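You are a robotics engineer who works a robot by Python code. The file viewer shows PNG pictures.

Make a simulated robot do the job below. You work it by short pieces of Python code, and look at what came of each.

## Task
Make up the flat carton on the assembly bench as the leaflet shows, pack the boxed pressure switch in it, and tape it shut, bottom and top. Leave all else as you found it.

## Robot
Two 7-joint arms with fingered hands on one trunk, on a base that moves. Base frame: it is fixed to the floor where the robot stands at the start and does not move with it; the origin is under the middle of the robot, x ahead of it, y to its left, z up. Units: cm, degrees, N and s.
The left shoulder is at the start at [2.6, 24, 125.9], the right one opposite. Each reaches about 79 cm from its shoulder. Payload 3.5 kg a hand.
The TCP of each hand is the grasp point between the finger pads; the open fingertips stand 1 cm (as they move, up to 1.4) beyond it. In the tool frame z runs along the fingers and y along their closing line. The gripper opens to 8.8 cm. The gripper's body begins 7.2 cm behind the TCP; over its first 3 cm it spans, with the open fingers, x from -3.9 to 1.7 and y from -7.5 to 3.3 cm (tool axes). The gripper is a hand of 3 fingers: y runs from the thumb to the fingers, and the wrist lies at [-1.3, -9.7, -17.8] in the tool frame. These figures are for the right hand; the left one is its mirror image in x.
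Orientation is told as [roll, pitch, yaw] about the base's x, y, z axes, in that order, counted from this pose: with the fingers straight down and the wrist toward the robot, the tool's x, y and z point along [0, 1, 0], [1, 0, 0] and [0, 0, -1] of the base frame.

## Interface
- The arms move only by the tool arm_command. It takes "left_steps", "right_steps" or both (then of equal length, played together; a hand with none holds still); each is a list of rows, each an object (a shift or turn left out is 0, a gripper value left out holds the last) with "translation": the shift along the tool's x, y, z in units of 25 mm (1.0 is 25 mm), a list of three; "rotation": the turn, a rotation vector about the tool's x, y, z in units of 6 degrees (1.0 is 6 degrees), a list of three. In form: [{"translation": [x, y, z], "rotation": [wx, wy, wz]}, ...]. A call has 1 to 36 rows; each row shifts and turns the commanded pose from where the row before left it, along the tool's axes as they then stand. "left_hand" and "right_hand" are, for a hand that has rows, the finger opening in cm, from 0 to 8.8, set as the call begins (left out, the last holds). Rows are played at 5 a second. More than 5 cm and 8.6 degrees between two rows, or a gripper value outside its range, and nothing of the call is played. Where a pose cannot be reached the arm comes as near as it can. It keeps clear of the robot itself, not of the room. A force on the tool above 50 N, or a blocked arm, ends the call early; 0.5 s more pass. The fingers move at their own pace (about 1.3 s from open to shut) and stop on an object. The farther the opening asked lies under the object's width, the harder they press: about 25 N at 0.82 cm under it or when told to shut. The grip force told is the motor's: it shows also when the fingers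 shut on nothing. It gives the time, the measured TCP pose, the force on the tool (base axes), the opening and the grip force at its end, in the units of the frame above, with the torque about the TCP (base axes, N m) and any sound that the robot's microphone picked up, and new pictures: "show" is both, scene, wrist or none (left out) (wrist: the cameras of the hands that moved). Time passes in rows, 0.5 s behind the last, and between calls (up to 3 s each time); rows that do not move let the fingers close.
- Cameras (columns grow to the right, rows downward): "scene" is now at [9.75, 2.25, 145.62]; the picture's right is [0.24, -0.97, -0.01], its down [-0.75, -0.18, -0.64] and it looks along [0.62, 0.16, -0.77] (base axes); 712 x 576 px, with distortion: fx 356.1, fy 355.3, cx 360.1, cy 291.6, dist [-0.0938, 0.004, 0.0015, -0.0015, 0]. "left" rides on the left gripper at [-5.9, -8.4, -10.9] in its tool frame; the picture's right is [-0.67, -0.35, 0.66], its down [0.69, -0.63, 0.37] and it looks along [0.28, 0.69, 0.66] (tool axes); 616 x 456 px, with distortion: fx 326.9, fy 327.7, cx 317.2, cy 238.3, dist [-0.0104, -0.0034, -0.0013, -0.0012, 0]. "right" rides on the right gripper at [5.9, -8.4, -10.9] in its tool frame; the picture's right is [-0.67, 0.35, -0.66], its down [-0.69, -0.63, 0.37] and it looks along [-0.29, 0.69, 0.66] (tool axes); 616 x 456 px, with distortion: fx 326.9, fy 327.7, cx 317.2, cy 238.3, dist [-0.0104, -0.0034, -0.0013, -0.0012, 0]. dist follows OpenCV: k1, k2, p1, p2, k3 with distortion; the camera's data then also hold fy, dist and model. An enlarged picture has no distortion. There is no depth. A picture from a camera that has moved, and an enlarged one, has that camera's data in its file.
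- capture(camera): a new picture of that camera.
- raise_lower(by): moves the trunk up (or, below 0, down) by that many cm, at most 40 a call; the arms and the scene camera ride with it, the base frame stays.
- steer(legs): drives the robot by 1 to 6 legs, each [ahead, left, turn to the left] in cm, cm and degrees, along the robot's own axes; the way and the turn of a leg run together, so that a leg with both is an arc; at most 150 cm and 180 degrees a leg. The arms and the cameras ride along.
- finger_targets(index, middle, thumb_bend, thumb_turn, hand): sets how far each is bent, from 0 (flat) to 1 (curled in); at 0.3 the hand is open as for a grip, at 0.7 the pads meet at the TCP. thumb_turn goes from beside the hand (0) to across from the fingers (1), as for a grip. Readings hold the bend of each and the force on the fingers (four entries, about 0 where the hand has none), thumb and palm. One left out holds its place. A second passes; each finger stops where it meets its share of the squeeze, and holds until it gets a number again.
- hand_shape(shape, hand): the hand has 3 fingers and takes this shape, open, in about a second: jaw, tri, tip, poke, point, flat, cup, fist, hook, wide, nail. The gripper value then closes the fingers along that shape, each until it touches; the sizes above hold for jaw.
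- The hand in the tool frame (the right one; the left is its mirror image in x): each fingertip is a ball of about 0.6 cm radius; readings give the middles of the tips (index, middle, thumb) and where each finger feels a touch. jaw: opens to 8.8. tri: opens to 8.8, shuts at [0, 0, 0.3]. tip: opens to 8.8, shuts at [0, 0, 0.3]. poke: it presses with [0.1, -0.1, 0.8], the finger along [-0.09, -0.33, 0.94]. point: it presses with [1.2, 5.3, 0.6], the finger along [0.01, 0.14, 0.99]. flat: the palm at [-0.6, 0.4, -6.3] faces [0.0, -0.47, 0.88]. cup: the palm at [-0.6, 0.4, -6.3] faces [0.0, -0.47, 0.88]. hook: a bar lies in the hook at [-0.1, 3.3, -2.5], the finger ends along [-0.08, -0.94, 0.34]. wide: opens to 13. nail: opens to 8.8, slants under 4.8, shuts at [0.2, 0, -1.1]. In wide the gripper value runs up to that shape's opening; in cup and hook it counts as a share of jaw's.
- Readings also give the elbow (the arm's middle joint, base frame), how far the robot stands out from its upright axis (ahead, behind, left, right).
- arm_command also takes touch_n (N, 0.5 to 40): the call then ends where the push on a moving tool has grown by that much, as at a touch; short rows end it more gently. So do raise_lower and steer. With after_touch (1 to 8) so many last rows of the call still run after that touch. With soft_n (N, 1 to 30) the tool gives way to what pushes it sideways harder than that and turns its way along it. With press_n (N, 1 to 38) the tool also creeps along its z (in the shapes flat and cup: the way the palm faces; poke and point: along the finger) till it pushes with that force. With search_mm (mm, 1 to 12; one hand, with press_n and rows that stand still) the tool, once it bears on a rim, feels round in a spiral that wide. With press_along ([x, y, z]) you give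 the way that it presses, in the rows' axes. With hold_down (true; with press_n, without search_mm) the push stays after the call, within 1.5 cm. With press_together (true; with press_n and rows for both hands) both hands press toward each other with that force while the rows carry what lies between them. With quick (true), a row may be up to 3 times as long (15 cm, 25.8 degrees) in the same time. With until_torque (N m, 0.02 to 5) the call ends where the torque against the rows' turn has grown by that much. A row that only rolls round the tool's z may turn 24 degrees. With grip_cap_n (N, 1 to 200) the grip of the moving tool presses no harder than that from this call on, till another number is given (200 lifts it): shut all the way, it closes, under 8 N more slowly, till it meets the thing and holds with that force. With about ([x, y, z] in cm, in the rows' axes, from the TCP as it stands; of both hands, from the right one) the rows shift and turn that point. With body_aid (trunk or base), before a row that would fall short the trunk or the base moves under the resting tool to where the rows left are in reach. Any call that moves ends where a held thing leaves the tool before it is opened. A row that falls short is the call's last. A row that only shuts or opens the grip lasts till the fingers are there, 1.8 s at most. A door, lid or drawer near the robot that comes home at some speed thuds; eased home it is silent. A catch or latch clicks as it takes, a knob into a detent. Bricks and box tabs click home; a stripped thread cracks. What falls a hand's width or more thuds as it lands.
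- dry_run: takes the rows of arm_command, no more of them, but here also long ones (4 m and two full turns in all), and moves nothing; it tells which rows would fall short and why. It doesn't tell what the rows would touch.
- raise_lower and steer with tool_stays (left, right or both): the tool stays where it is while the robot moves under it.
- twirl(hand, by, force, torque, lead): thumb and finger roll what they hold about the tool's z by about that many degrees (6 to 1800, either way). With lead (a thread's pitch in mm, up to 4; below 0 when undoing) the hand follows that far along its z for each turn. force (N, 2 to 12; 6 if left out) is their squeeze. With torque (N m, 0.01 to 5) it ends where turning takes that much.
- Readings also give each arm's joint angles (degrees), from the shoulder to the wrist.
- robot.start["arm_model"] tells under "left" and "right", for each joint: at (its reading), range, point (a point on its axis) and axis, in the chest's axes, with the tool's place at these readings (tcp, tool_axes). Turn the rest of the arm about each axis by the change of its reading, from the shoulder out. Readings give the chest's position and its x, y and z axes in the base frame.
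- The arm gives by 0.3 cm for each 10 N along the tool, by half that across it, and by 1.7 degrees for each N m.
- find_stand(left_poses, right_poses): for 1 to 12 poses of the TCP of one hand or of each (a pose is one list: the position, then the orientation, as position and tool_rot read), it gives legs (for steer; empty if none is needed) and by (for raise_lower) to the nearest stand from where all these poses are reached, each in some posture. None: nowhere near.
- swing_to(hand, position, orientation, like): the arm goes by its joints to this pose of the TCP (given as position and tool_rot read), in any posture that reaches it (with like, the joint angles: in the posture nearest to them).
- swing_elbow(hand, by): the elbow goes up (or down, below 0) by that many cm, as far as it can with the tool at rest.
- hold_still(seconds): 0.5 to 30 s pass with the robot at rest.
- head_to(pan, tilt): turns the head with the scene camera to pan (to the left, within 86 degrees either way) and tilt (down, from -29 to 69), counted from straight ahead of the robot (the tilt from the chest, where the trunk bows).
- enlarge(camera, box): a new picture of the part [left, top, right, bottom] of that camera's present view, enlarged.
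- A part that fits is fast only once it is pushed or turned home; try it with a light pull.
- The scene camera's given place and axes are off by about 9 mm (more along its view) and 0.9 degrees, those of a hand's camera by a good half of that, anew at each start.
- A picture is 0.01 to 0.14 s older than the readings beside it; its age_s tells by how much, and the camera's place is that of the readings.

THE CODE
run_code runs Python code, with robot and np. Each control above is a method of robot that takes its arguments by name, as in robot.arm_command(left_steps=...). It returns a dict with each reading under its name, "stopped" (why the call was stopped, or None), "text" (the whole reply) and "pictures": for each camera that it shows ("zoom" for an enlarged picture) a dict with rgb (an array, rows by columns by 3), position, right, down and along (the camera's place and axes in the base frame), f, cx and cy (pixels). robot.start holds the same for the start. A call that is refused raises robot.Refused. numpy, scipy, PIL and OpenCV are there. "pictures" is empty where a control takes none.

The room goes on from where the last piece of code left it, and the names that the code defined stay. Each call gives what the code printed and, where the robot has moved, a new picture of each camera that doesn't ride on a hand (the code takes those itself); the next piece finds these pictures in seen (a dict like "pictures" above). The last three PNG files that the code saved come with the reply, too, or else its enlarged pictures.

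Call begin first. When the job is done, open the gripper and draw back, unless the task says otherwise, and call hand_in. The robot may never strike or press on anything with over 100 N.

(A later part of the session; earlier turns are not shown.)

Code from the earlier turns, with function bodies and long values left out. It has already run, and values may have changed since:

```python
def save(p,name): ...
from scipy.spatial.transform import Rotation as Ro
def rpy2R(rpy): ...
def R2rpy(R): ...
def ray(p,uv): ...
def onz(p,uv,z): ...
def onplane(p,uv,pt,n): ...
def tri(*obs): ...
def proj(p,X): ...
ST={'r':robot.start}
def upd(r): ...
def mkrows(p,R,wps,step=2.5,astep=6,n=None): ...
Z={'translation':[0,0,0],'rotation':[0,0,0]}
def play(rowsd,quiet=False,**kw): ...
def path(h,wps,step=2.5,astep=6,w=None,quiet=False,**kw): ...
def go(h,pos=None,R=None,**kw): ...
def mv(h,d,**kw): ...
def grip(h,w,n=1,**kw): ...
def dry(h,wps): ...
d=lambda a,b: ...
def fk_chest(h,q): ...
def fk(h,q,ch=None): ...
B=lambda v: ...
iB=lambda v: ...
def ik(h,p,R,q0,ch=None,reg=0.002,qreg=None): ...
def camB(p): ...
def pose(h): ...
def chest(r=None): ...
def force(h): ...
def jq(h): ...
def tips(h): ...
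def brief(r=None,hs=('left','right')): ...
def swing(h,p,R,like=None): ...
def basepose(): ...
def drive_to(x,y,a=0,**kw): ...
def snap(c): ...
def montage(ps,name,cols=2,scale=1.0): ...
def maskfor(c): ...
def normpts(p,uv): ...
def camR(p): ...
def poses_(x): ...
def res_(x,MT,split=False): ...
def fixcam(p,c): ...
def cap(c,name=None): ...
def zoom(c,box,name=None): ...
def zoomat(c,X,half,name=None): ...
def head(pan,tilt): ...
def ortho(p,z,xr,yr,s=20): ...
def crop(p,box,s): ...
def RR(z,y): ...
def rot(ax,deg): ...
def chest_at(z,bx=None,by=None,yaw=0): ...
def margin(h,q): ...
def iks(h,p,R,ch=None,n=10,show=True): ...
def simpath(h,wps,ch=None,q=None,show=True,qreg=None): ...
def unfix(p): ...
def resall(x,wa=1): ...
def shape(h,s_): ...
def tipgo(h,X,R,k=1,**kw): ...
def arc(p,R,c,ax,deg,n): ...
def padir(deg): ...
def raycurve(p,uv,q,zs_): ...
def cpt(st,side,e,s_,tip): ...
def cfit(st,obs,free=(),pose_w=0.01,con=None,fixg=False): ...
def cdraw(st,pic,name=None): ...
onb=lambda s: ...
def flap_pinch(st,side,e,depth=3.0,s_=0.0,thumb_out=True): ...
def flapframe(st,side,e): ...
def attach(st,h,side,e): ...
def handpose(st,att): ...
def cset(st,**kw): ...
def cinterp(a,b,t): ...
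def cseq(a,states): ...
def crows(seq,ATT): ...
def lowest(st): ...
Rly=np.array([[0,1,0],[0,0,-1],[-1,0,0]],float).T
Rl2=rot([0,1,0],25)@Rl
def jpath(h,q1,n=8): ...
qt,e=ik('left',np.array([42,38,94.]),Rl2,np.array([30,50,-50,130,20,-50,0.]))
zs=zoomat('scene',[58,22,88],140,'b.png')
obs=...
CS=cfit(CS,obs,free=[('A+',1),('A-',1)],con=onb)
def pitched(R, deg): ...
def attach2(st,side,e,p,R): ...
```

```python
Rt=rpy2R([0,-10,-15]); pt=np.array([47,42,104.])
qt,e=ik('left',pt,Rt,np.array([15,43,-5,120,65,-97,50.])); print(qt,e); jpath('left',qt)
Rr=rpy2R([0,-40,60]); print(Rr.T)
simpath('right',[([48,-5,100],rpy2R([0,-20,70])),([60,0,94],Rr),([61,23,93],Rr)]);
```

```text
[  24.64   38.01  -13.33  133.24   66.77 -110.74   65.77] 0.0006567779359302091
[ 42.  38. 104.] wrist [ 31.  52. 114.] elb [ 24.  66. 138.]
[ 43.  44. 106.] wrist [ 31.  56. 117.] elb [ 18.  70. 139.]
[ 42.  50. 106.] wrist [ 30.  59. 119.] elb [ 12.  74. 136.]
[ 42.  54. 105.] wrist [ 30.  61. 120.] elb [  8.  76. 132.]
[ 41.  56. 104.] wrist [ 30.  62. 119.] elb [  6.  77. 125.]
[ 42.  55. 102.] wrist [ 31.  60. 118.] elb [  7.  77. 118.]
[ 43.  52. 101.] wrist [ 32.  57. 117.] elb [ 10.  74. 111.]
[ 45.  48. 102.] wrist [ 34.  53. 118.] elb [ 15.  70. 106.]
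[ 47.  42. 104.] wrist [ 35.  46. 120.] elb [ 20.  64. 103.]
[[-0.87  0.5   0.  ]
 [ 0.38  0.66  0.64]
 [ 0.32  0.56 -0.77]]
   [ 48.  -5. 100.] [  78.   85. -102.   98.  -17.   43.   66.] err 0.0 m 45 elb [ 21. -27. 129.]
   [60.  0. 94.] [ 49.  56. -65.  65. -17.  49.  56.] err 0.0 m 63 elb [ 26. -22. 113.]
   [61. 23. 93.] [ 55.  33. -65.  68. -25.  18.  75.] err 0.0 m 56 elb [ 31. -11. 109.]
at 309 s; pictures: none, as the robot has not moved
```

```python
go('right',[44,8,104],None,quiet=True)
r=drive_to(5,13,0); brief()
pt=np.array([50,34,106.]); qt,e=ik('left',pt,Rt,np.array([15,43,-5,120,65,-97,50.])); print(qt,e); jpath('left',qt)
pr=np.array([50,-8,106.]); Rtr=rpy2R([0,-10,30]); qr,e=ik('right',pr,Rtr,np.array([25,35,-15,115,65,-97,40.])); print(qr,e); jpath('right',qr)
```

```text
base (array([ 4.99, 13.41]), -0.5) None
t=312.2 stopped=None
 left: p=[ 43.66  27.64 104.  ] rpy=[  63.6    6.  -111.1] F=[0.  0.5 0.4] M=[-0.03  0.03  0.03] w=4.36 g=0.0 ff=[0.0, 0.0, 0.0, 0.0, 0.0, 0.0] j=[ -59  147   28  133   97   40 -104] elb=[ 25.  55. 138.]
 right: p=[ 45.94  -2.19 104.12] rpy=[-70.8 -12.7  82.3] F=[0.2 0.8 0.2] M=[ 0.03 -0.01  0.01] w=4.47 g=0.0 ff=[0.0, 0.0, 0.1, 0.1, 0.0, 0.0] j=[ 13  60 -40 141  -8 -41  10] elb=[ 14. -36. 108.]
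[  26.25   43.25   -9.65  131.25   72.56 -108.34   64.19] 0.000594712106343652
[ 44.  27. 104.] wrist [ 32.  41. 114.] elb [ 26.  55. 138.]
[ 45.  33. 106.] wrist [ 33.  45. 118.] elb [ 20.  59. 139.]
[ 45.  39. 107.] wrist [ 33.  48. 120.] elb [ 15.  63. 137.]
[ 45.  43. 107.] wrist [ 32.  50. 121.] elb [ 11.  65. 133.]
[ 44.  45. 106.] wrist [ 32.  51. 121.] elb [  9.  67. 126.]
[ 45.  45. 105.] wrist [ 33.  50. 120.] elb [  9.  67. 120.]
[ 46.  43. 104.] wrist [ 35.  48. 120.] elb [ 12.  65. 113.]
[ 48.  39. 104.] wrist [ 37.  44. 120.] elb [ 17.  61. 108.]
[ 50.  34. 106.] wrist [ 38.  38. 122.] elb [ 23.  56. 105.]
[  27.39   43.56   -7.77  126.25   81.68 -100.36   44.36] 0.0003372784844892877
[ 46.  -2. 104.] wrist [ 28. -11. 109.] elb [ 14. -36. 107.]
[ 48.  -4. 104.] wrist [ 30. -11. 110.] elb [ 15. -36. 107.]
[ 50.  -6. 104.] wrist [ 32. -11. 112.] elb [ 16. -35. 106.]
[ 51.  -7. 104.] wrist [ 34. -12. 113.] elb [ 17. -34. 106.]
[ 52.  -8. 104.] wrist [ 35. -12. 115.] elb [ 18. -34. 106.]
[ 52.  -8. 104.] wrist [ 37. -13. 117.] elb [ 19. -33. 105.]
[ 51.  -9. 104.] wrist [ 38. -14. 118.] elb [ 20. -32. 105.]
[ 51.  -8. 105.] wrist [ 39. -14. 120.] elb [ 21. -31. 105.]
[ 50.  -8. 106.] wrist [ 40. -15. 122.] elb [ 22. -31. 105.]
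at 312 s; pictures: scene
```

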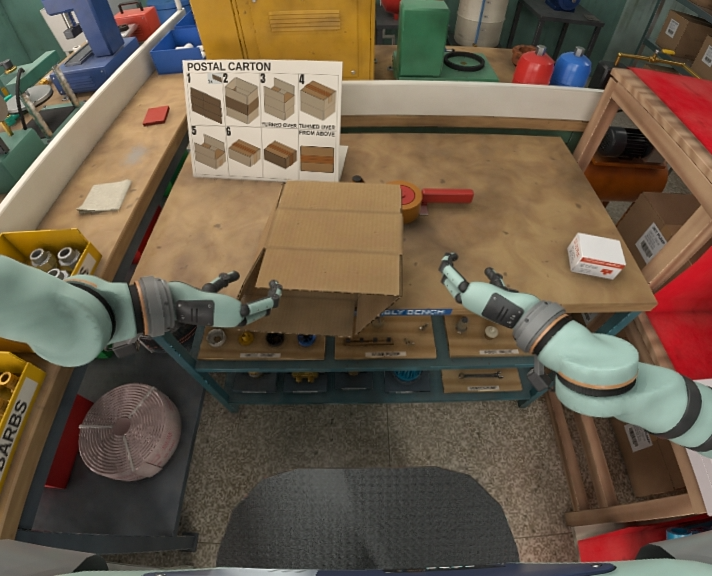

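```python
swing('left',pt,Rt,like=qt); swing('right',pr,Rtr,like=qr)
shape('left','flat')
Rl=rot([0,0,1],-12)@rpy2R([0,-10,0]); t=np.array(ST['r']['left_fingertips'][1])
wps=[(np.array([46,36,100])-Rl@t,Rl),(np.array([45,30,86])-Rl@t,Rl),(np.array([59,27,82.5])-Rl@t,Rl)]
simpath('left',wps); dry('left',wps);
```

```text
t=315.1 stopped=None
 left: p=[ 50.    33.98 106.01] rpy=[ -0.2 -10.  -15. ] F=[-0.   0.4  0.4] M=[-0.03  0.02 -0.01] w=4.37 g=0.1 ff=[0.0, 0.0, 0.0, 0.0, 0.0, 0.1] j=[ 31  57 -20 132  71 -96  71] elb=[ 23.  60. 111.]
t=317.7 stopped=None
 right: p=[ 50.08  -7.97 106.07] rpy=[ -0.1 -10.   30.2] F=[-0.4  0.6  0.4] M=[-0.01 -0.02  0.  ] w=4.46 g=0.1 ff=[0.0, 0.0, 0.0, 0.0, 0.0, 0.0] j=[ 27  47  -9 126  82 -96  44] elb=[ 21. -32. 106.]
   [38.03 36.78 97.45] [ -7.  26.   0. 144.  55. -99.  41.] err 2.08 m 0 elb [ 6. 50. 97.]
   [37.03 30.78 83.45] [-21.  13. -17. 129.  20. -66.  24.] err 0.46 m 15 elb [-2. 43. 96.]
   [51.03 27.78 79.95] [  6.  11. -18. 100.  19. -62.  29.] err 0.0 m 34 elb [12. 42. 94.]
6 left hand would fall short: row 2, 3 (row 2: joint 4 at its end (1 is at the shoulder); short by 6.1 cm and 1.0 degrees; another posture of the arm reaches the last pose; with body_aid the robot looks for a place from which the rows are in reach)
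left fingertips at the last pose, as now bent (base frame): [[51.9, 36.4, 83.1], [52.4, 38.3, 82.5], [48.1, 33.4, 84.4]]
at 319 s; pictures: scene
```

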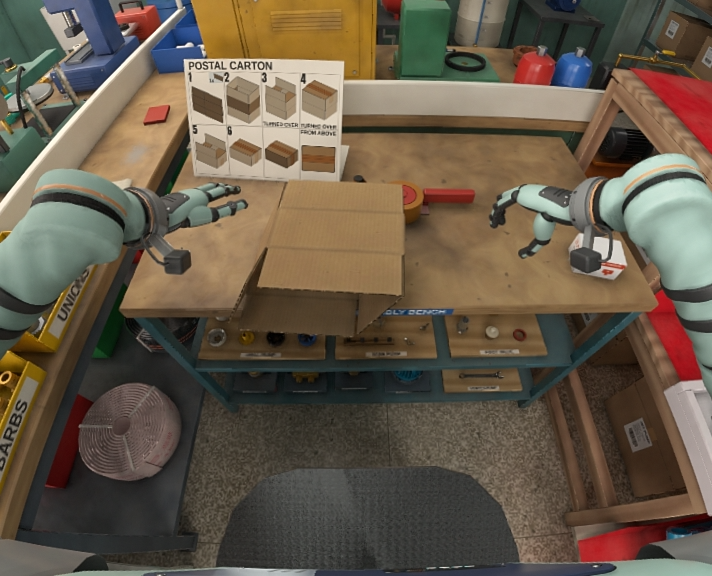

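```python
T_=lambda X,R,h='left',k=1: (np.array(X,float)-R@np.array(ST['r'][h+'_fingertips'][k]),R)
Rl0=rot([0,0,1],-12)@rpy2R([0,-3,0])
wps=[T_([56,45,100],Rl0),T_([52,45,88],Rl0),T_([46.5,43,85],Rl0),T_([46,29,84],Rl0),T_([52,27.5,83],Rl),T_([59.5,26,82.5],Rl)]
simpath('left',wps); r=dry('left',wps)
if 'every row' in r['text']:
    r=path('left',wps[:4]); print(tips('left')); cap('left','a.png')
```

```text
[47.78 45.84 98.44] [  8.  61.  -5. 123.  73. -81.  47.] err 0.0 m 21 elb [ 13.  63. 109.]
   [43.78 45.84 86.44] [ -6.  49.  -8. 118.  54. -65.  34.] err 0.0 m 26 elb [  7.  60. 104.]
   [38.28 43.84 83.44] [-16.  44. -10. 124.  44. -61.  33.] err 0.0 m 20 elb [  1.  58. 103.]
   [37.78 29.84 82.44] [-10.  23. -26. 126.  23. -78.  44.] err 0.0 m 18 elb [ 3. 48. 96.]
   [44.03 28.28 80.45] [ -2.  22. -28. 114.  15. -64.  43.] err 0.0 m 30 elb [ 7. 47. 95.]
   [51.53 26.78 79.95] [ 10.  19. -27.  99.  18. -62.  42.] err 0.0 m 42 elb [15. 45. 95.]
9 every row is in reach
left fingertips at the last pose, as now bent (base frame): [[52.6, 35.5, 83.1], [53.1, 37.4, 82.5], [48.8, 32.5, 84.4]]
t=323.4 stopped=None
 left: p=[37.72 29.85 82.35] rpy=[  0.4  -3.1 -12.1] F=[ 0.3 -0.5  0.9] M=[-0.02  0.05  0.04] w=0.0 g=0.2 ff=[0.0, 0.1, 0.0, 0.0, 0.0, 0.0] j=[-10  25 -28 127  22 -78  47] elb=[ 4. 49. 96.]
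[[45.04 27.29 84.48]
 [46.54 28.91 84.35]
 [41.54 25.61 86.49]]
at 323 s; pictures: scene, a.png
```

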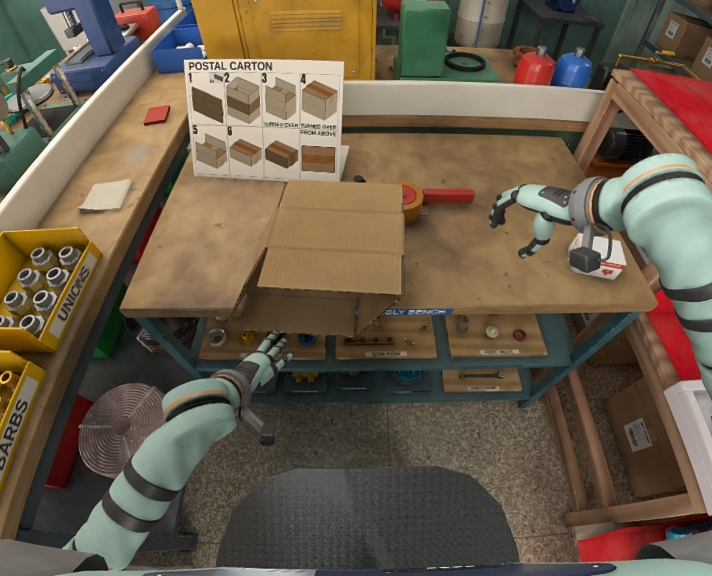

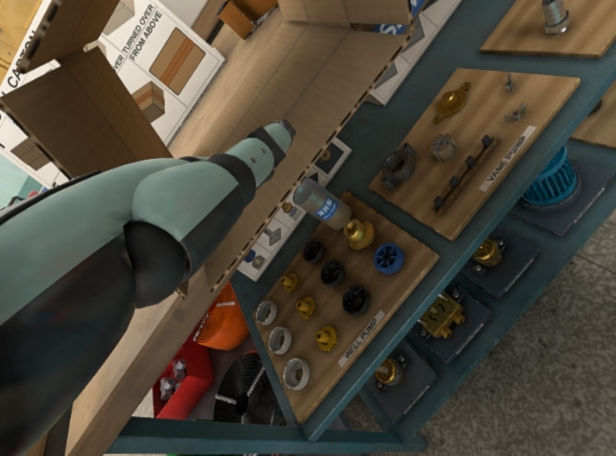

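```python
r=path('left',wps[4:],step=1.2,touch_n=5)
r=mv('left',[0,0,-2],step=0.3,touch_n=3,quiet=True)
r=play({'left':[Z]*7},press_n=8,press_along=[0,0,1],hold_down=True); print(tips('left'))
Rr=rpy2R([0,-35,65])
cB=(cpt(CS,'A-',1,1,0)+cpt(CS,'A-',-1,1,0))/2; AXC=-CS['R'][:,2].copy(); AXC[2]=0; AXC/=np.linalg.norm(AXC); YC=np.cross([0,0,1],AXC); print(cB,AXC)
def wallpt(gdeg,r_=15.0,off=0.9):
    g=np.radians(gdeg); u=-YC*np.sin(g)+np.array([0,0,1])*np.cos(g); n=-YC*np.cos(g)-np.array([0,0,1])*np.sin(g)
    return cB+u*r_+n*off-AXC*1.0
wp2=[(wallpt(27,off=3)+[0,-2,4],Rr),(wallpt(27,off=2.2),Rr)]
simpath('right',wp2+[(wallpt(g),Rr) for g in (0,-40)])
r=path('right',wp2,w=0.3); print(tips('right'))
```

```text
t=329.7 stopped=None
 left: p=[51.54 26.83 80.02] rpy=[  0.1  -9.4 -11.7] F=[-0.8  0.3 -0.7] M=[ 0.02 -0.   -0.01] w=0.0 g=0.0 ff=[0.0, 0.0, 0.0, 0.1, 0.1, 0.0] j=[ 11  19 -28 100  18 -63  44] elb=[15. 46. 95.]
t=333.4 stopped=None
 left: p=[51.51 26.81 77.3 ] rpy=[  0.1 -10.5 -11.9] F=[0.5 1.  3.8] M=[-0.11 -0.4   0.06] w=0.0 g=0.1 ff=[1.2, 3.2, 0.0, 0.0, 0.0, 0.0] j=[ 10  19 -29  94  13 -55  43] elb=[15. 45. 95.]
[[58.76 24.25 80.84]
 [60.1  25.87 80.88]
 [54.78 22.72 82.02]]
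[61.79 13.19 80.14] [ 1.   -0.08  0.  ]
   [60.01  1.82 96.15] [ 32.  21.  -7.  79. 105. -73. -42.] err 0.0 m 44 elb [ 26. -20. 101.]
   [60.07  4.53 92.51] [ 32.  17.  -9.  74. 102. -69. -48.] err 0.0 m 40 elb [ 25. -18. 100.]
   [60.72 12.38 95.14] [ 37.  12. -16.  74.  93. -61. -41.] err 0.0 m 35 elb [ 27. -14. 101.]
   [61.54 22.2  92.21] [ 44.   1. -20.  58.  87. -49. -50.] err 0.0 m 24 elb [ 29.  -8. 102.]
t=335.9 stopped=None
 right: p=[60.04  4.48 92.27] rpy=[  0.1 -35.   64.8] F=[ 0.5 -0.   0.6] M=[ 0.01 -0.02  0.01] w=0.44 g=0.0 ff=[0.0, 0.2, 0.1, 0.0, 0.0, 0.1] j=[ 31  17  -8  74 102 -69 -48] elb=[ 25. -17. 100.]
[[59.87  5.17 92.4 ]
 [61.06  4.51 92.43]
 [59.97  4.31 92.25]]
at 336 s; pictures: scene
```

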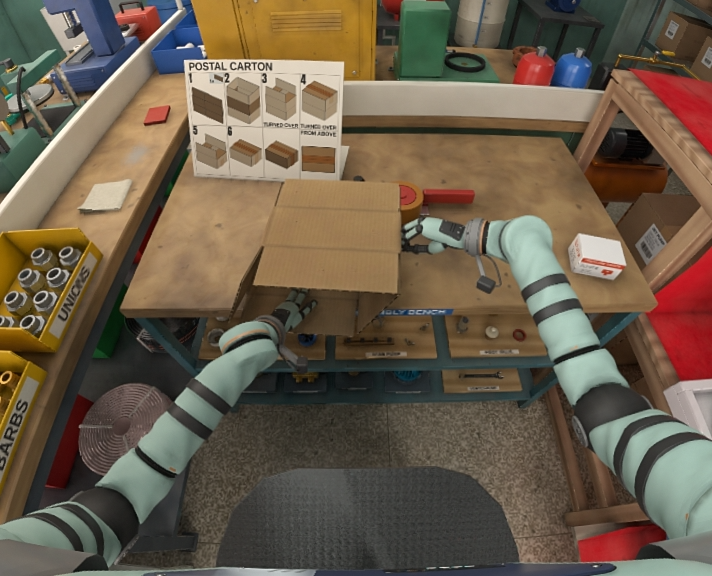

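```python
r=play({'left':[Z]*8},press_n=9,press_along=[0,0,1],hold_down=True)
r=path('right',[(wallpt(g,off=1.2),Rr,1) for g in np.arange(24,-21,-4)]); brief(hs=('left',))
zoomat('scene',[58,26,88],160,'a.png')
r=path('right',[(wallpt(g,off=1.2),Rr,1) for g in np.arange(-23,-37,-3)]); upd(robot.hold_still(seconds=3)); brief()
zs=zoomat('scene',[58,30,88],160,'b.png')
```

```text
t=338.0 stopped=None
 left: p=[51.84 26.89 77.28] rpy=[  0.3 -11.2 -11.9] F=[-0.5 -0.2  9.9] M=[-0.08 -0.71  0.  ] w=0.02 g=0.0 ff=[0.2, 8.5, 0.0, 0.1, 0.2, 0.0] j=[ 10  19 -29  94  13 -54  43] elb=[15. 45. 95.]
t=340.9 stopped=None
 right: p=[61.1  17.18 94.83] rpy=[  0.1 -34.9  64.7] F=[ 0.2 -1.2  0.2] M=[ 0.01 -0.    0.03] w=0.25 g=0.1 ff=[1.0, 0.1, 0.0, 0.1, 0.1, 0.0] j=[ 42  12 -26  71  92 -50 -41] elb=[ 29. -13. 102.]
t=340.9 stopped=None
 left: p=[51.82 26.9  77.36] rpy=[  0.3 -11.3 -12. ] F=[ 1.1 -0.2  9.8] M=[-0.07 -0.81  0.01] w=8.06 g=0.0 ff=[0.0, 9.4, 0.0, 0.1, 0.0, 0.0] j=[ 10  19 -29  94  12 -54  43] elb=[15. 45. 95.]
t=342.5 stopped=None
 right: p=[61.42 21.03 93.14] rpy=[  0.1 -35.   65.3] F=[-0.6 -1.1  0. ] M=[ 0.01 -0.   -0.02] w=0.35 g=0.0 ff=[1.0, 0.0, 0.0, 0.1, 0.0, 0.0] j=[ 45   9 -30  63  94 -44 -47] elb=[ 31. -11. 103.]
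t=345.5 stopped=None
 left: p=[51.83 26.85 77.25] rpy=[  0.3 -11.3 -12. ] F=[ 1.4 -0.1  9.7] M=[-0.09 -0.77 -0.05] w=8.06 g=0.0 ff=[0.1, 9.3, 0.0, 0.1, 0.0, 0.0] j=[ 10  19 -29  94  13 -54  43] elb=[15. 45. 95.]
 right: p=[61.37 21.02 93.13] rpy=[  0.  -35.   65.4] F=[ 0.9 -1.2 -0.5] M=[-0.02  0.01  0.02] w=0.22 g=0.1 ff=[0.7, 0.0, 0.0, 0.0, 0.1, 0.1] j=[ 45   9 -30  63  94 -44 -46] elb=[ 30. -11. 103.]
at 346 s; pictures: scene, a.png, b.png
```

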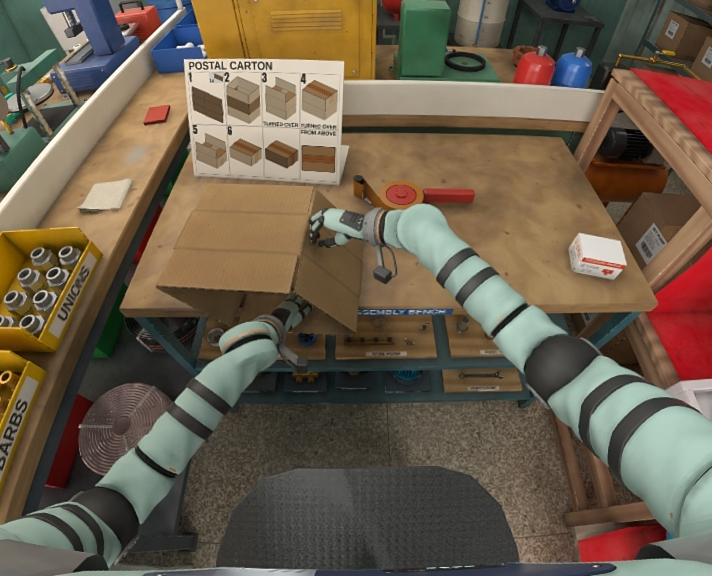

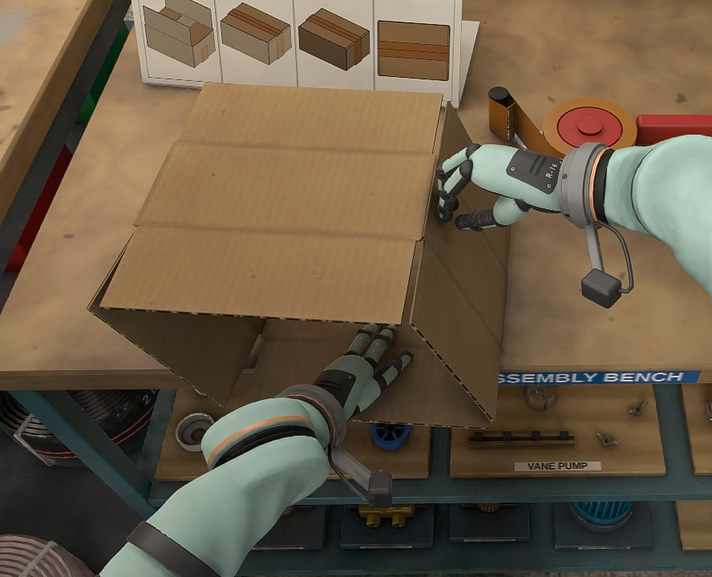

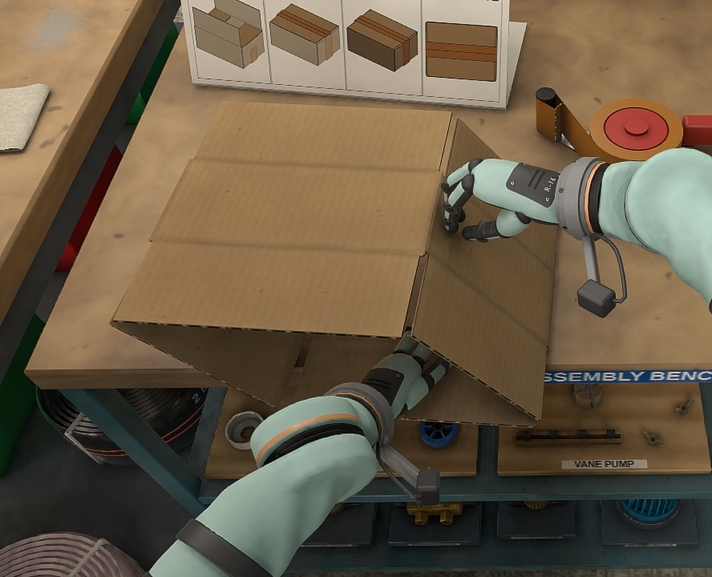

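```python
r=path('right',[(wallpt(g,off=1.5),Rr,1) for g in np.arange(-30,35,5)]+[(wallpt(35,off=5),Rr)])
z1=zoomat('scene',[58,24,88],150,'a.png')
upd(robot.hold_still(seconds=20))
zs=zoomat('scene',[58,24,88],150,'b.png')
```

```text
t=349.1 stopped=None
 right: p=[59.78  0.54 89.55] rpy=[  0.1 -35.   64.8] F=[-0.1  0.  -0.6] M=[-0.   -0.01 -0.01] w=0.22 g=0.1 ff=[0.0, 0.1, 0.0, 0.0, 0.0, 0.0] j=[ 31  26 -18  69 117 -62 -59] elb=[ 25. -22. 101.]
at 369 s; pictures: scene, a.png, b.png
```

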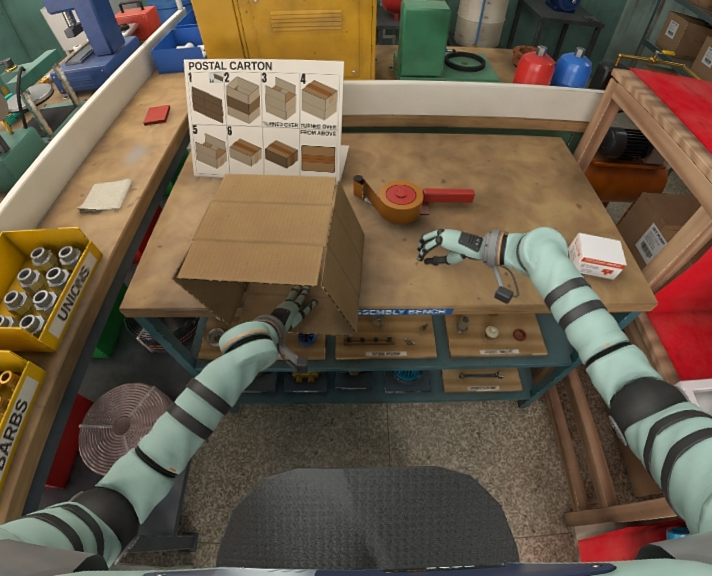

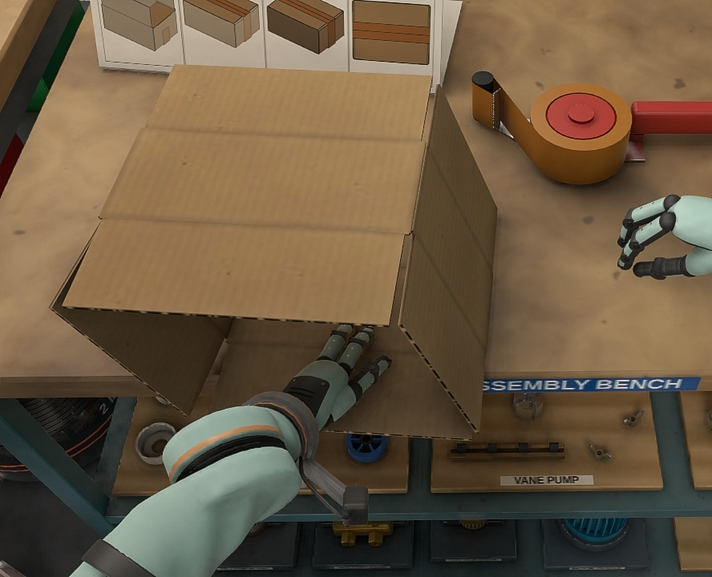

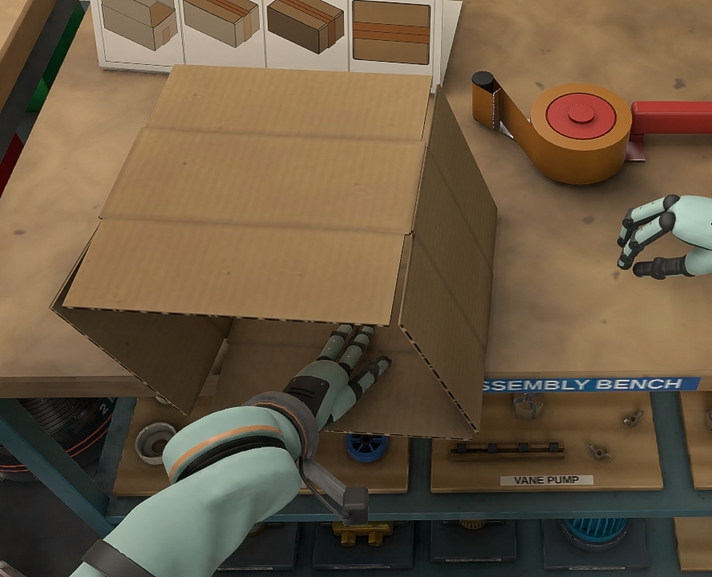

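```python
obs=[(zs,(63,305),('B-',1,1,1)),(zs,(388,323),('B-',1,-1,1)),(zs,(411,233),('B-',1,-1,0)),(zs,(99,218),('B-',1,1,0)),(zs,(430,75),('B-',-1,-1,1)),(zs,(174,65),('B-',-1,1,1)),(zs,(145,127),('B-',-1,1,0)),(zs,(428,141),('B-',-1,-1,0)),(zs,(472,439),('B+',1,-1,1)),(zs,(479,432),('A-',1,1,1)),(zs,(400,321),('A-',1,-1,1)),(zs,(50,307),('A+',1,-1,1)),(zs,(186,415),('A+',1,1,1)),(zs,(497,209),('A-',-1,1,1))]
CS=cfit(cset(CS,g=-15.),obs,free=[('A+',1),('A-',1)],con=onb); cdraw(CS,zs,'a.png')
Xr,Rr=flap_pinch(CS,'A-',1,s_=-0.1); Rr=pitched(Rr,30); print(Xr,Rr.T)
wps=[([50,2,96],rpy2R([0,-35,65])),(Xr-Rr[:,2]*8,Rr),(Xr,Rr)]
simpath('right',wps); dry('right',wps); print(fk('left',jq('left'))[2][4:])
```

```text
p [63.02 28.19 88.26] axes [[0.09, 0.996, -0.006], [0.015, -0.008, -1.0], [-0.996, 0.09, -0.016]] skew -18.1 {('A+', 1): np.float64(-10.4), ('A-', 1): np.float64(-1.7)} res [0.27 0.21 0.21 0.13 0.37 0.11 0.39 0.18 0.25 0.1  0.2  0.13 0.13 0.1 ]
[51.82 17.22 88.99] [[-0.51 -0.24 -0.82]
 [ 0.06  0.95 -0.32]
 [ 0.86 -0.21 -0.47]]
   [50.  2. 96.] [ 18.  36. -19. 105. 103. -55. -36.] err 0.0 m 39 elb [ 18. -27. 100.]
   [44.96 18.92 92.74] [ 25.   8. -58. 112.  12. -84. -22.] err 0.0 m 31 elb [ 20. -12.  96.]
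   [51.82 17.22 88.99] [ 31.  11. -54.  98.  13. -68. -26.] err 0.0 m 34 elb [ 23. -13.  98.]
9 every row is in reach
right fingertips at the last pose, as now bent (base frame): [[47.4, 27.7, 88.1], [47.9, 28.3, 89.3], [47.7, 26.5, 89.1]]
[[22.79 41.04 92.8 ]
 [39.22 30.64 93.14]
 [43.25 29.83 89.49]]
at 369 s; pictures: scene, a.png
```

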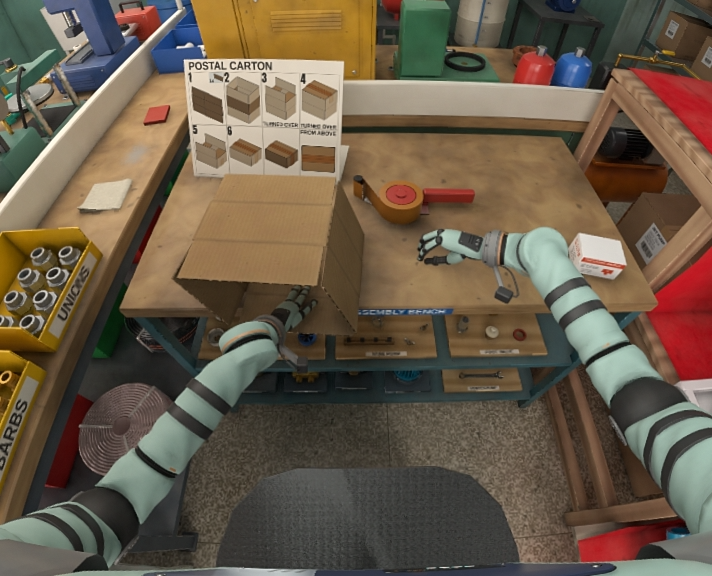

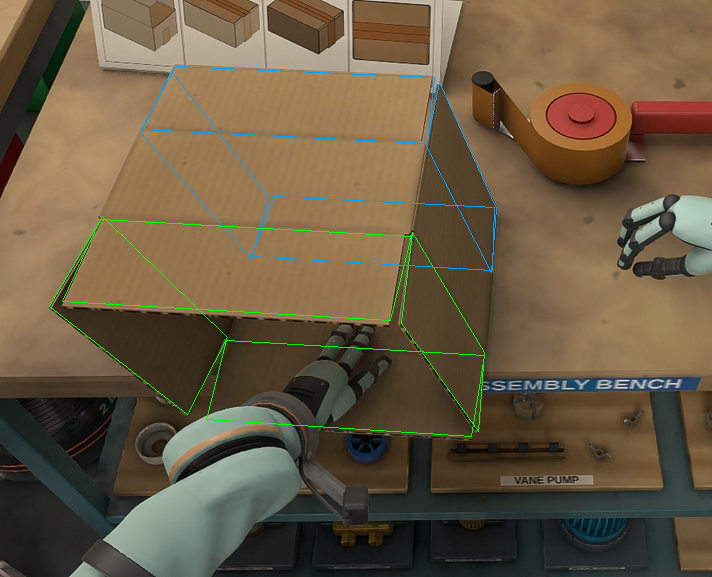

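```python
for by,cz,pit in ((22,124,40),(22,116,35)):
    ch=chest_at(cz,5,by); print('---',by,cz,pit)
    Xl,Rl=flap_pinch(CS,'A+',1); Xr,Rr=flap_pinch(CS,'A-',1); Rl=pitched(Rl,pit); Rr=pitched(Rr,pit)
    ATT={'left':attach2(CS,'A+',1,Xl,Rl),'right':attach2(CS,'A-',1,Xr,Rr)}
    C1=cset(CS,p=np.array([62.4,23,91.]),R=Rly,g=0.,f={('A+',1):-5})
    C2=cset(C1,p=np.array([57,22,97.]),R=rot([0,1,0],45)@Rly)
    C3=cset(C1,p=np.array([48,22,95.5]),R=rot([0,1,0],75)@Rly)
    for h in ATT:
        q0=np.array([20,35,-20,110,60,-70,-20.])
        simpath(h,[(handpose(CS,ATT[h])[0]-handpose(CS,ATT[h])[1][:,2]*8,handpose(CS,ATT[h])[1])]+[handpose(s_,ATT[h]) for s_ in (CS,C1,C2,C3)],q=q0,ch=ch)
```

```text
--- 22 124 40
   [48.33 45.25 92.19] [   2.   35.   -1.  100.  124.  -71. -107.] err 0.0 m 40 elb [10. 63. 99.]
   [54.16 42.03 87.76] [  13.   28.   -5.   83.  121.  -71. -114.] err 0.0 m 43 elb [16. 59. 98.]
   [52.26 35.52 91.  ] [ 10.  22. -13. 111.  69. -66. -75.] err 0.0 m 33 elb [14. 56. 96.]
   [ 49.83  34.52 104.17] [ 47.  45. -28. 103. 120. -97. -15.] err 0.0 m 41 elb [ 30.  63. 111.]
   [ 45.37  34.52 105.3 ] [  54.   46.  -37.   92.  147. -109.    1.] err 0.0 m 17 elb [ 32.  62. 114.]
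   [45.77 18.96 93.02] [ 24.  20. -48. 122.  32. -92. -20.] err 0.0 m 22 elb [ 21. -10.  97.]
   [51.81 16.95 88.18] [ 27.  24. -47. 107.  30. -73. -28.] err 0.0 m 37 elb [ 23. -11.  99.]
   [52.25 10.79 91.  ] [ 23.  43. -41. 113.  48. -42. -43.] err 0.0 m 31 elb [ 20. -20. 103.]
   [ 49.82   9.79 104.18] [ 53.  52. -39. 105. 118. -86. -15.] err 0.0 m 39 elb [ 31. -21. 115.]
   [ 45.37   9.79 105.31] [  58.   49.  -44.   92.  147. -104.    0.] err 0.0 m 17 elb [ 33. -19. 116.]
--- 22 116 35
   [47.91 45.19 91.63] [  -0.   40.    6.  116.  124.  -66. -100.] err 0.0 m 28 elb [10. 65. 92.]
   [54.16 42.03 87.76] [  11.   33.   -1.  102.  118.  -66. -105.] err 0.0 m 42 elb [15. 62. 91.]
   [52.26 35.52 91.  ] [ 14.  28. -11. 126.  69. -71. -62.] err 0.0 m 18 elb [17. 59. 89.]
   [ 49.83  34.52 104.17] [ 57.  53. -24. 113. 125. -97.  -6.] err 0.0 m 31 elb [ 33.  65. 107.]
   [ 45.37  34.52 105.3 ] [  63.   54.  -32.  102.  152. -108.   10.] err 0.0 m 12 elb [ 34.  64. 109.]
   [45.33 18.81 92.49] [  31.   20.  -46.  136.   39. -110.  -13.] err 0.0 m 8 elb [25. -9. 90.]
   [51.81 16.95 88.18] [ 33.  26. -43. 123.  35. -88. -23.] err 0.0 m 21 elb [ 26. -12.  91.]
   [52.25 10.79 91.  ] [ 24.  44. -30. 127.  50. -56. -37.] err 0.0 m 17 elb [ 21. -21.  94.]
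   [ 49.82   9.79 104.18] [ 62.  57. -31. 114. 123. -92.  -4.] err 0.0 m 30 elb [ 33. -22. 110.]
   [ 45.37   9.79 105.31] [  67.   55.  -37.  103.  151. -105.   10.] err 0.0 m 13 elb [ 35. -21. 111.]
at 369 s; pictures: none, as the robot has not moved
```

```python
mv('left',[0,0,2.5],step=0.5,quiet=True); mv('left',[-13,3,1.5],step=1.5,quiet=True)
shape('left','jaw')
path('right',[([52,-2,92],None),([46,-1,94],None)],quiet=True)
Xl,Rl=flap_pinch(CS,'A+',1); Xr,Rr=flap_pinch(CS,'A-',1); Rl=pitched(Rl,40); Rr=pitched(Rr,40)
r=path('left',[([42,34,86],rpy2R([0,-5,-50]))],w=4.5)
r=drive_to(5,22,0); brief()
wl=[(Xl-Rl[:,2]*8,Rl)]; wr=[(Xr-Rr[:,2]*8,Rr)]
simpath('left',wl); simpath('right',wr)
```

```text
t=378.0 stopped=None
 left: p=[42.   33.79 86.18] rpy=[  0.2  -5.2 -50. ] F=[ 0.3  0.1 -0.2] M=[0.03 0.   0.  ] w=4.5 g=0.0 ff=[0.0, 0.1, 0.1, 0.0, 0.0, 0.0] j=[ 13  62 -38 119  67 -47   9] elb=[ 15.  62. 108.]
base (array([ 5.11, 21.87]), -0.6999999999999993) None
t=379.6 stopped=None
 left: p=[42.02 42.66 86.22] rpy=[  0.   -5.3 -49.9] F=[ 1.6 -0.2 -0.9] M=[ 0.03 -0.02 -0.01] w=4.5 g=0.1 ff=[0.0, 0.0, 0.1, 0.0, 0.0, 0.0] j=[ 13  62 -38 119  67 -47   9] elb=[ 15.  71. 108.]
 right: p=[45.67  8.01 94.06] rpy=[  0.1 -34.7  64.9] F=[-0.   0.4 -0.1] M=[-0.04  0.01 -0.01] w=0.22 g=0.0 ff=[0.0, 0.0, 0.0, 0.1, 0.0, 0.0] j=[  8  40 -16 111 108 -54 -42] elb=[ 13. -21. 101.]
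   [48.33 45.25 92.19] [   2.   43.   -7.  101.  128.  -62. -112.] err 0.0 m 36 elb [ 10.  66. 101.]
   [45.77 18.96 93.02] [ 24.  21. -48. 122.  32. -91. -20.] err 0.0 m 22 elb [ 21. -10.  98.]
at 380 s; pictures: scene
```

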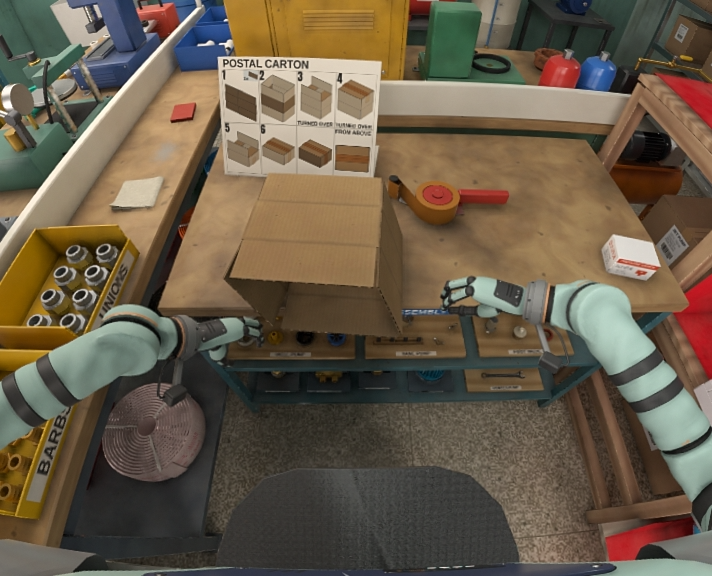

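```python
r=upd(robot.swing_elbow(hand='left',by=-9)); brief(hs=('left',))
r=go('left',Xl-Rl[:,2]*9,Rl)
r=path('right',[([44,14,94],Ro.from_rotvec(0.5*Ro.from_matrix(Rr@pose('right')[1].T).as_rotvec()).as_matrix()@pose('right')[1]),(Xr-Rr[:,2]*9,Rr)],w=4.5)
zs=zoomat('scene',[58,28,88],150,'b.png'); cdraw(CS,zs,'b.png'); Rc=cap('right'); Lc=cap('left'); montage([cdraw(CS,Lc),cdraw(CS,Rc)],'c.png')
```

```text
t=380.8 stopped=None
 left: p=[42.13 42.28 86.15] rpy=[  0.   -5.3 -49.9] F=[-0.4  0.2 -0.8] M=[-0.01  0.01 -0.01] w=4.5 g=0.0 ff=[0.1, 0.1, 0.0, 0.0, 0.0, 0.0] j=[  1  39 -14 118  74 -73  -3] elb=[ 10.  64. 100.]
t=383.5 stopped=None
 left: p=[47.49 45.82 92.81] rpy=[  54.6  -18.1 -106.4] F=[-0.2  1.2 -0.3] M=[-0.01 -0.03 -0.04] w=4.5 g=0.1 ff=[0.1, 0.0, 0.0, 0.0, 0.1, 0.0] j=[  -1   37    1  103  125  -71 -106] elb=[ 9. 64. 99.]
t=386.8 stopped=None
 right: p=[44.98 19.17 93.51] rpy=[-50.1  18.5  86.5] F=[ 0.2 -0.7  0.2] M=[0.   0.01 0.  ] w=4.4 g=0.1 ff=[0.0, 0.1, 0.1, 0.0, 0.0, 0.0] j=[ 26  22 -50 124  34 -94 -16] elb=[ 22. -10.  98.]
at 387 s; pictures: scene, b.png, c.png
```

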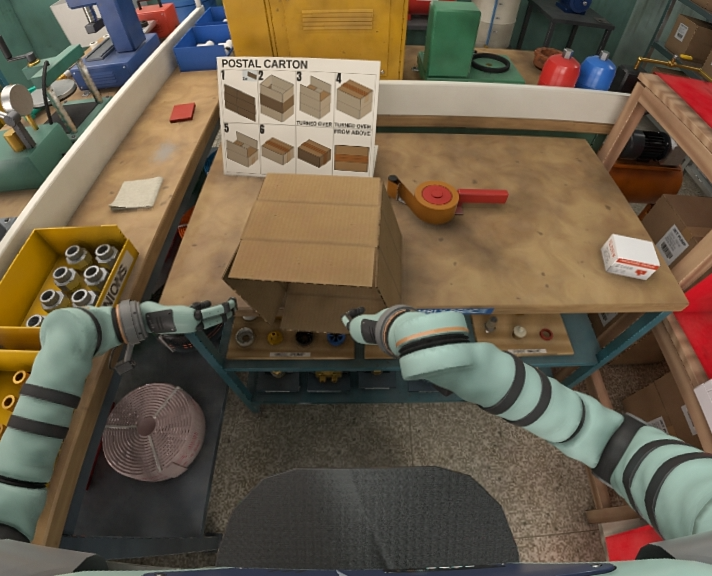

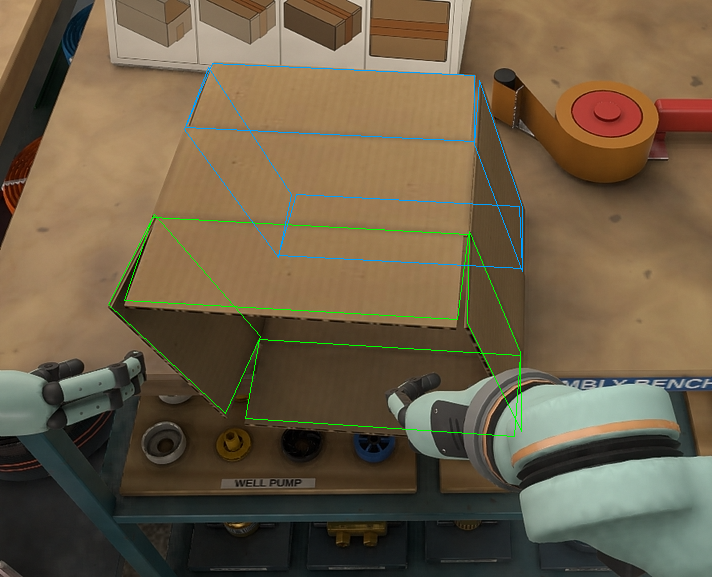

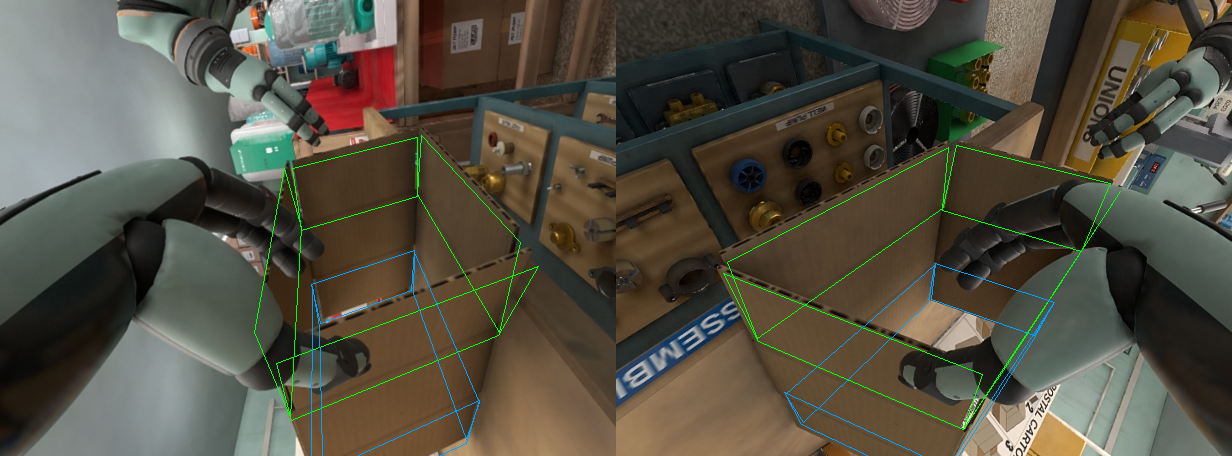

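```python
obs=[(zs,(123,305),('B-',1,1,1)),(zs,(457,326),('B-',1,-1,1)),(zs,(470,234),('B-',1,-1,0)),(zs,(153,217),('B-',1,1,0)),(zs,(476,74),('B-',-1,-1,1)),(zs,(212,63),('B-',-1,1,1)),(zs,(108,307),('A+',1,-1,1)),(zs,(225,414),('A+',1,1,1)),(zs,(245,424),('B+',1,1,1)),
(Lc,(533,248),('A+',1,1,1)),(Lc,(287,162),('A-',1,-1,1)),(Lc,(421,131),('A-',1,1,1)),(Rc,(102,267),('A-',1,1,1)),(Rc,(105,252),('B+',1,-1,1)),(Rc,(337,141),('A+',1,1,1)),(Rc,(502,183),('A+',1,-1,1))]
CS=cfit(CS,obs,free=[('A+',1),('A-',1)]); montage([cdraw(CS,Lc),cdraw(CS,Rc)],'c.png')
Xl,Rl=flap_pinch(CS,'A+',1,depth=2.8); Xr,Rr=flap_pinch(CS,'A-',1,depth=2.8); Rl=pitched(Rl,40); Rr=pitched(Rr,40); print(Xl,Xr)
def both(wl,wr,n=None,step=2.5,astep=6,**kw):
    rl=mkrows(*pose('left'),wl,step,astep); rr=mkrows(*pose('right'),wr,step,astep); return play({'left':rl,'right':rr},**kw)
r=both([(Xl-Rl[:,2]*7,Rl,3),(Xl,Rl,8)],[(Xr-Rr[:,2]*7,Rr,3),(Xr,Rr,8)],touch_n=6)
r=play({'left':[Z]*5,'right':[Z]*5},left_hand=0,right_hand=0,grip_cap_n=22)
```

```text
p [62.37 28.08 88.52] axes [[0.093, 0.996, -0.0], [0.019, -0.002, -1.0], [-0.995, 0.093, -0.019]] skew -18.0 {('A+', 1): np.float64(-7.9), ('A-', 1): np.float64(-0.6)} res [0.07 0.14 0.4  0.24 0.3  0.04 0.18 0.38 0.15 0.43 0.33 0.56 0.2  0.3
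 0.5  0.3 ]
[53.3  41.78 88.14] [50.94 16.98 88.3 ]
t=390.6 stopped=None
 left: p=[53.33 41.73 88.36] rpy=[  54.1  -17.5 -104.4] F=[-0.4  0.6 -0.9] M=[ 0.02 -0.05  0.01] w=4.5 g=0.0 ff=[0.1, 0.1, 0.1, 0.0, 0.0, 0.1] j=[   9   28   -5   89  117  -67 -111] elb=[14. 59. 98.]
 right: p=[51.11 17.09 88.56] rpy=[-51.1  18.   85.1] F=[-0.5 -0.4  0.1] M=[0.01 0.01 0.  ] w=4.4 g=0.0 ff=[0.0, 0.0, 0.0, 0.1, 0.0, 0.0] j=[ 29  26 -51 110  29 -73 -22] elb=[ 23. -12. 100.]
t=393.6 stopped=None
 left: p=[53.29 41.77 88.31] rpy=[  54.1  -17.5 -104.5] F=[-0.3 -0.4 -0.5] M=[ 0.01 -0.03 -0.06] w=0.01 g=21.7 ff=[13.8, 7.3, 0.1, 0.0, 20.6, 0.1] j=[   9   28   -5   89  117  -68 -111] elb=[14. 59. 98.]
 right: p=[51.06 17.05 88.53] rpy=[-51.1  18.1  85.3] F=[0.4 0.6 0.2] M=[ 0.03 -0.01  0.  ] w=0.0 g=22.5 ff=[15.8, 5.0, 0.0, 0.0, 20.1, 0.0] j=[ 29  26 -51 110  29 -73 -22] elb=[ 24. -12.  99.]
at 394 s; pictures: scene, c.png
```

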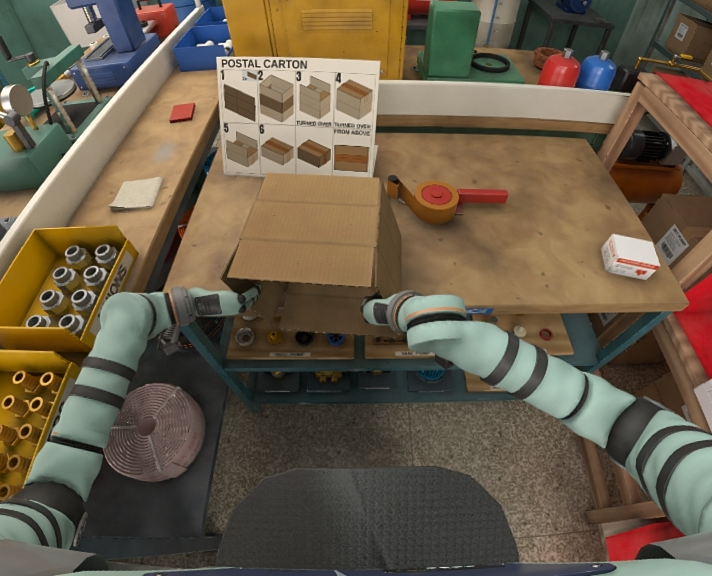

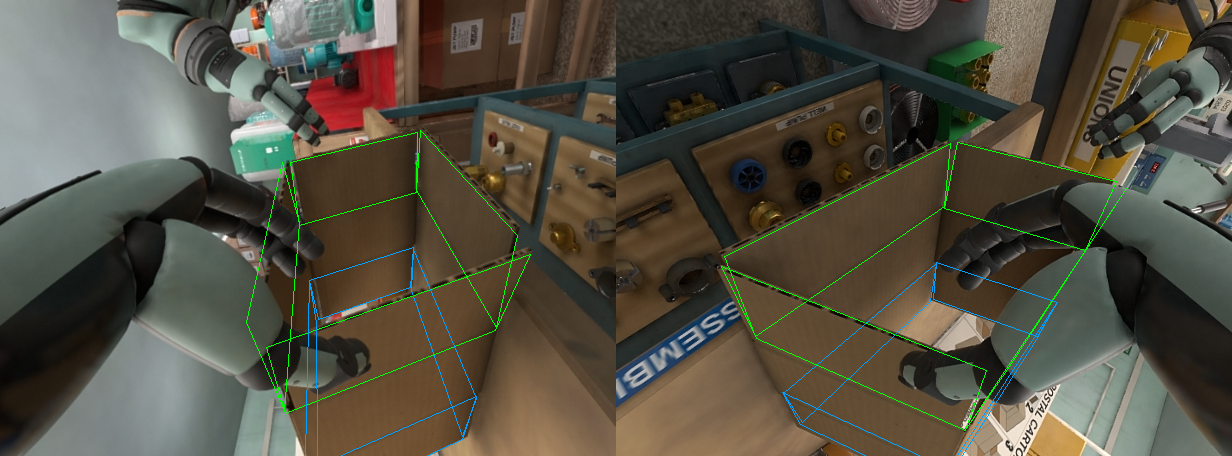

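```python
ATT={'left':attach(CS,'left','A+',1),'right':attach(CS,'right','A-',1)}
C1=cset(CS,p=np.array([62.0,25,92.]),R=rot([0,1,0],8)@Rly,g=-12.,f={('A+',1):-5})
C2=cset(C1,p=np.array([57,22,97.5]),R=rot([0,1,0],45)@Rly,g=-5.)
C3=cset(C2,p=np.array([50,22,97]),R=rot([0,1,0],75)@Rly,g=0.)
C4=cset(C3,p=np.array([46,22,95.5]),R=rot([0,1,0],90)@Rly)
seq=cseq(CS,[(C1,8),(C2,10),(C3,8),(C4,4)]); print([float(round(lowest(s_),1)) for s_ in seq])
rows=crows(seq,ATT); print(robot.dry_run(left_steps=rows['left'],right_steps=rows['right'])['text'][:500])
r=play(crows(seq[:18],ATT)); CS=C2
zs=zoomat('scene',CS['p'],200,'b.png'); cdraw(CS,zs,'b.png');
```

```text
[80.7, 80.9, 81.0, 81.1, 81.3, 81.4, 81.6, 81.8, 81.6, 81.4, 81.2, 81.1, 81.1, 81.1, 81.2, 81.4, 81.6, 81.9, 81.6, 81.4, 81.3, 81.3, 81.3, 81.4, 81.5, 81.7, 81.7, 81.7, 81.8, 82.0]
every row is in reach
left fingertips at the last pose, as now bent (base frame): [[38.0, 42.6, 105.9], [39.2, 42.7, 105.0], [38.3, 43.6, 105.6]]
right fingertips at the last pose, as now bent (base frame): [[42.6, 19.1, 105.6], [43.8, 19.5, 104.8], [43.2, 18.3, 105.4]]
t=398.3 stopped=None
 left: p=[ 49.97  34.45 104.79] rpy=[  5.4  -7.  -90.3] F=[ 0.1  2.  -0.7] M=[-0.03  0.06  0.06] w=0.01 g=21.5 ff=[15.3, 5.8, 0.0, 0.0, 22.1, 0.1] j=[ 46  49 -29 106 119 -89 -16] elb=[ 29.  65. 112.]
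 right: p=[ 50.06  10.01 104.92] rpy=[-5.1  2.9 93.9] F=[ 0.1 -0.4 -0.3] M=[ 0.01 -0.   -0.06] w=0.0 g=22.5 ff=[16.0, 4.1, 0.1, 0.0, 20.9, 0.0] j=[ 57  50 -41 104 120 -92 -12] elb=[ 32. -20. 116.]
at 398 s; pictures: scene, b.png
```

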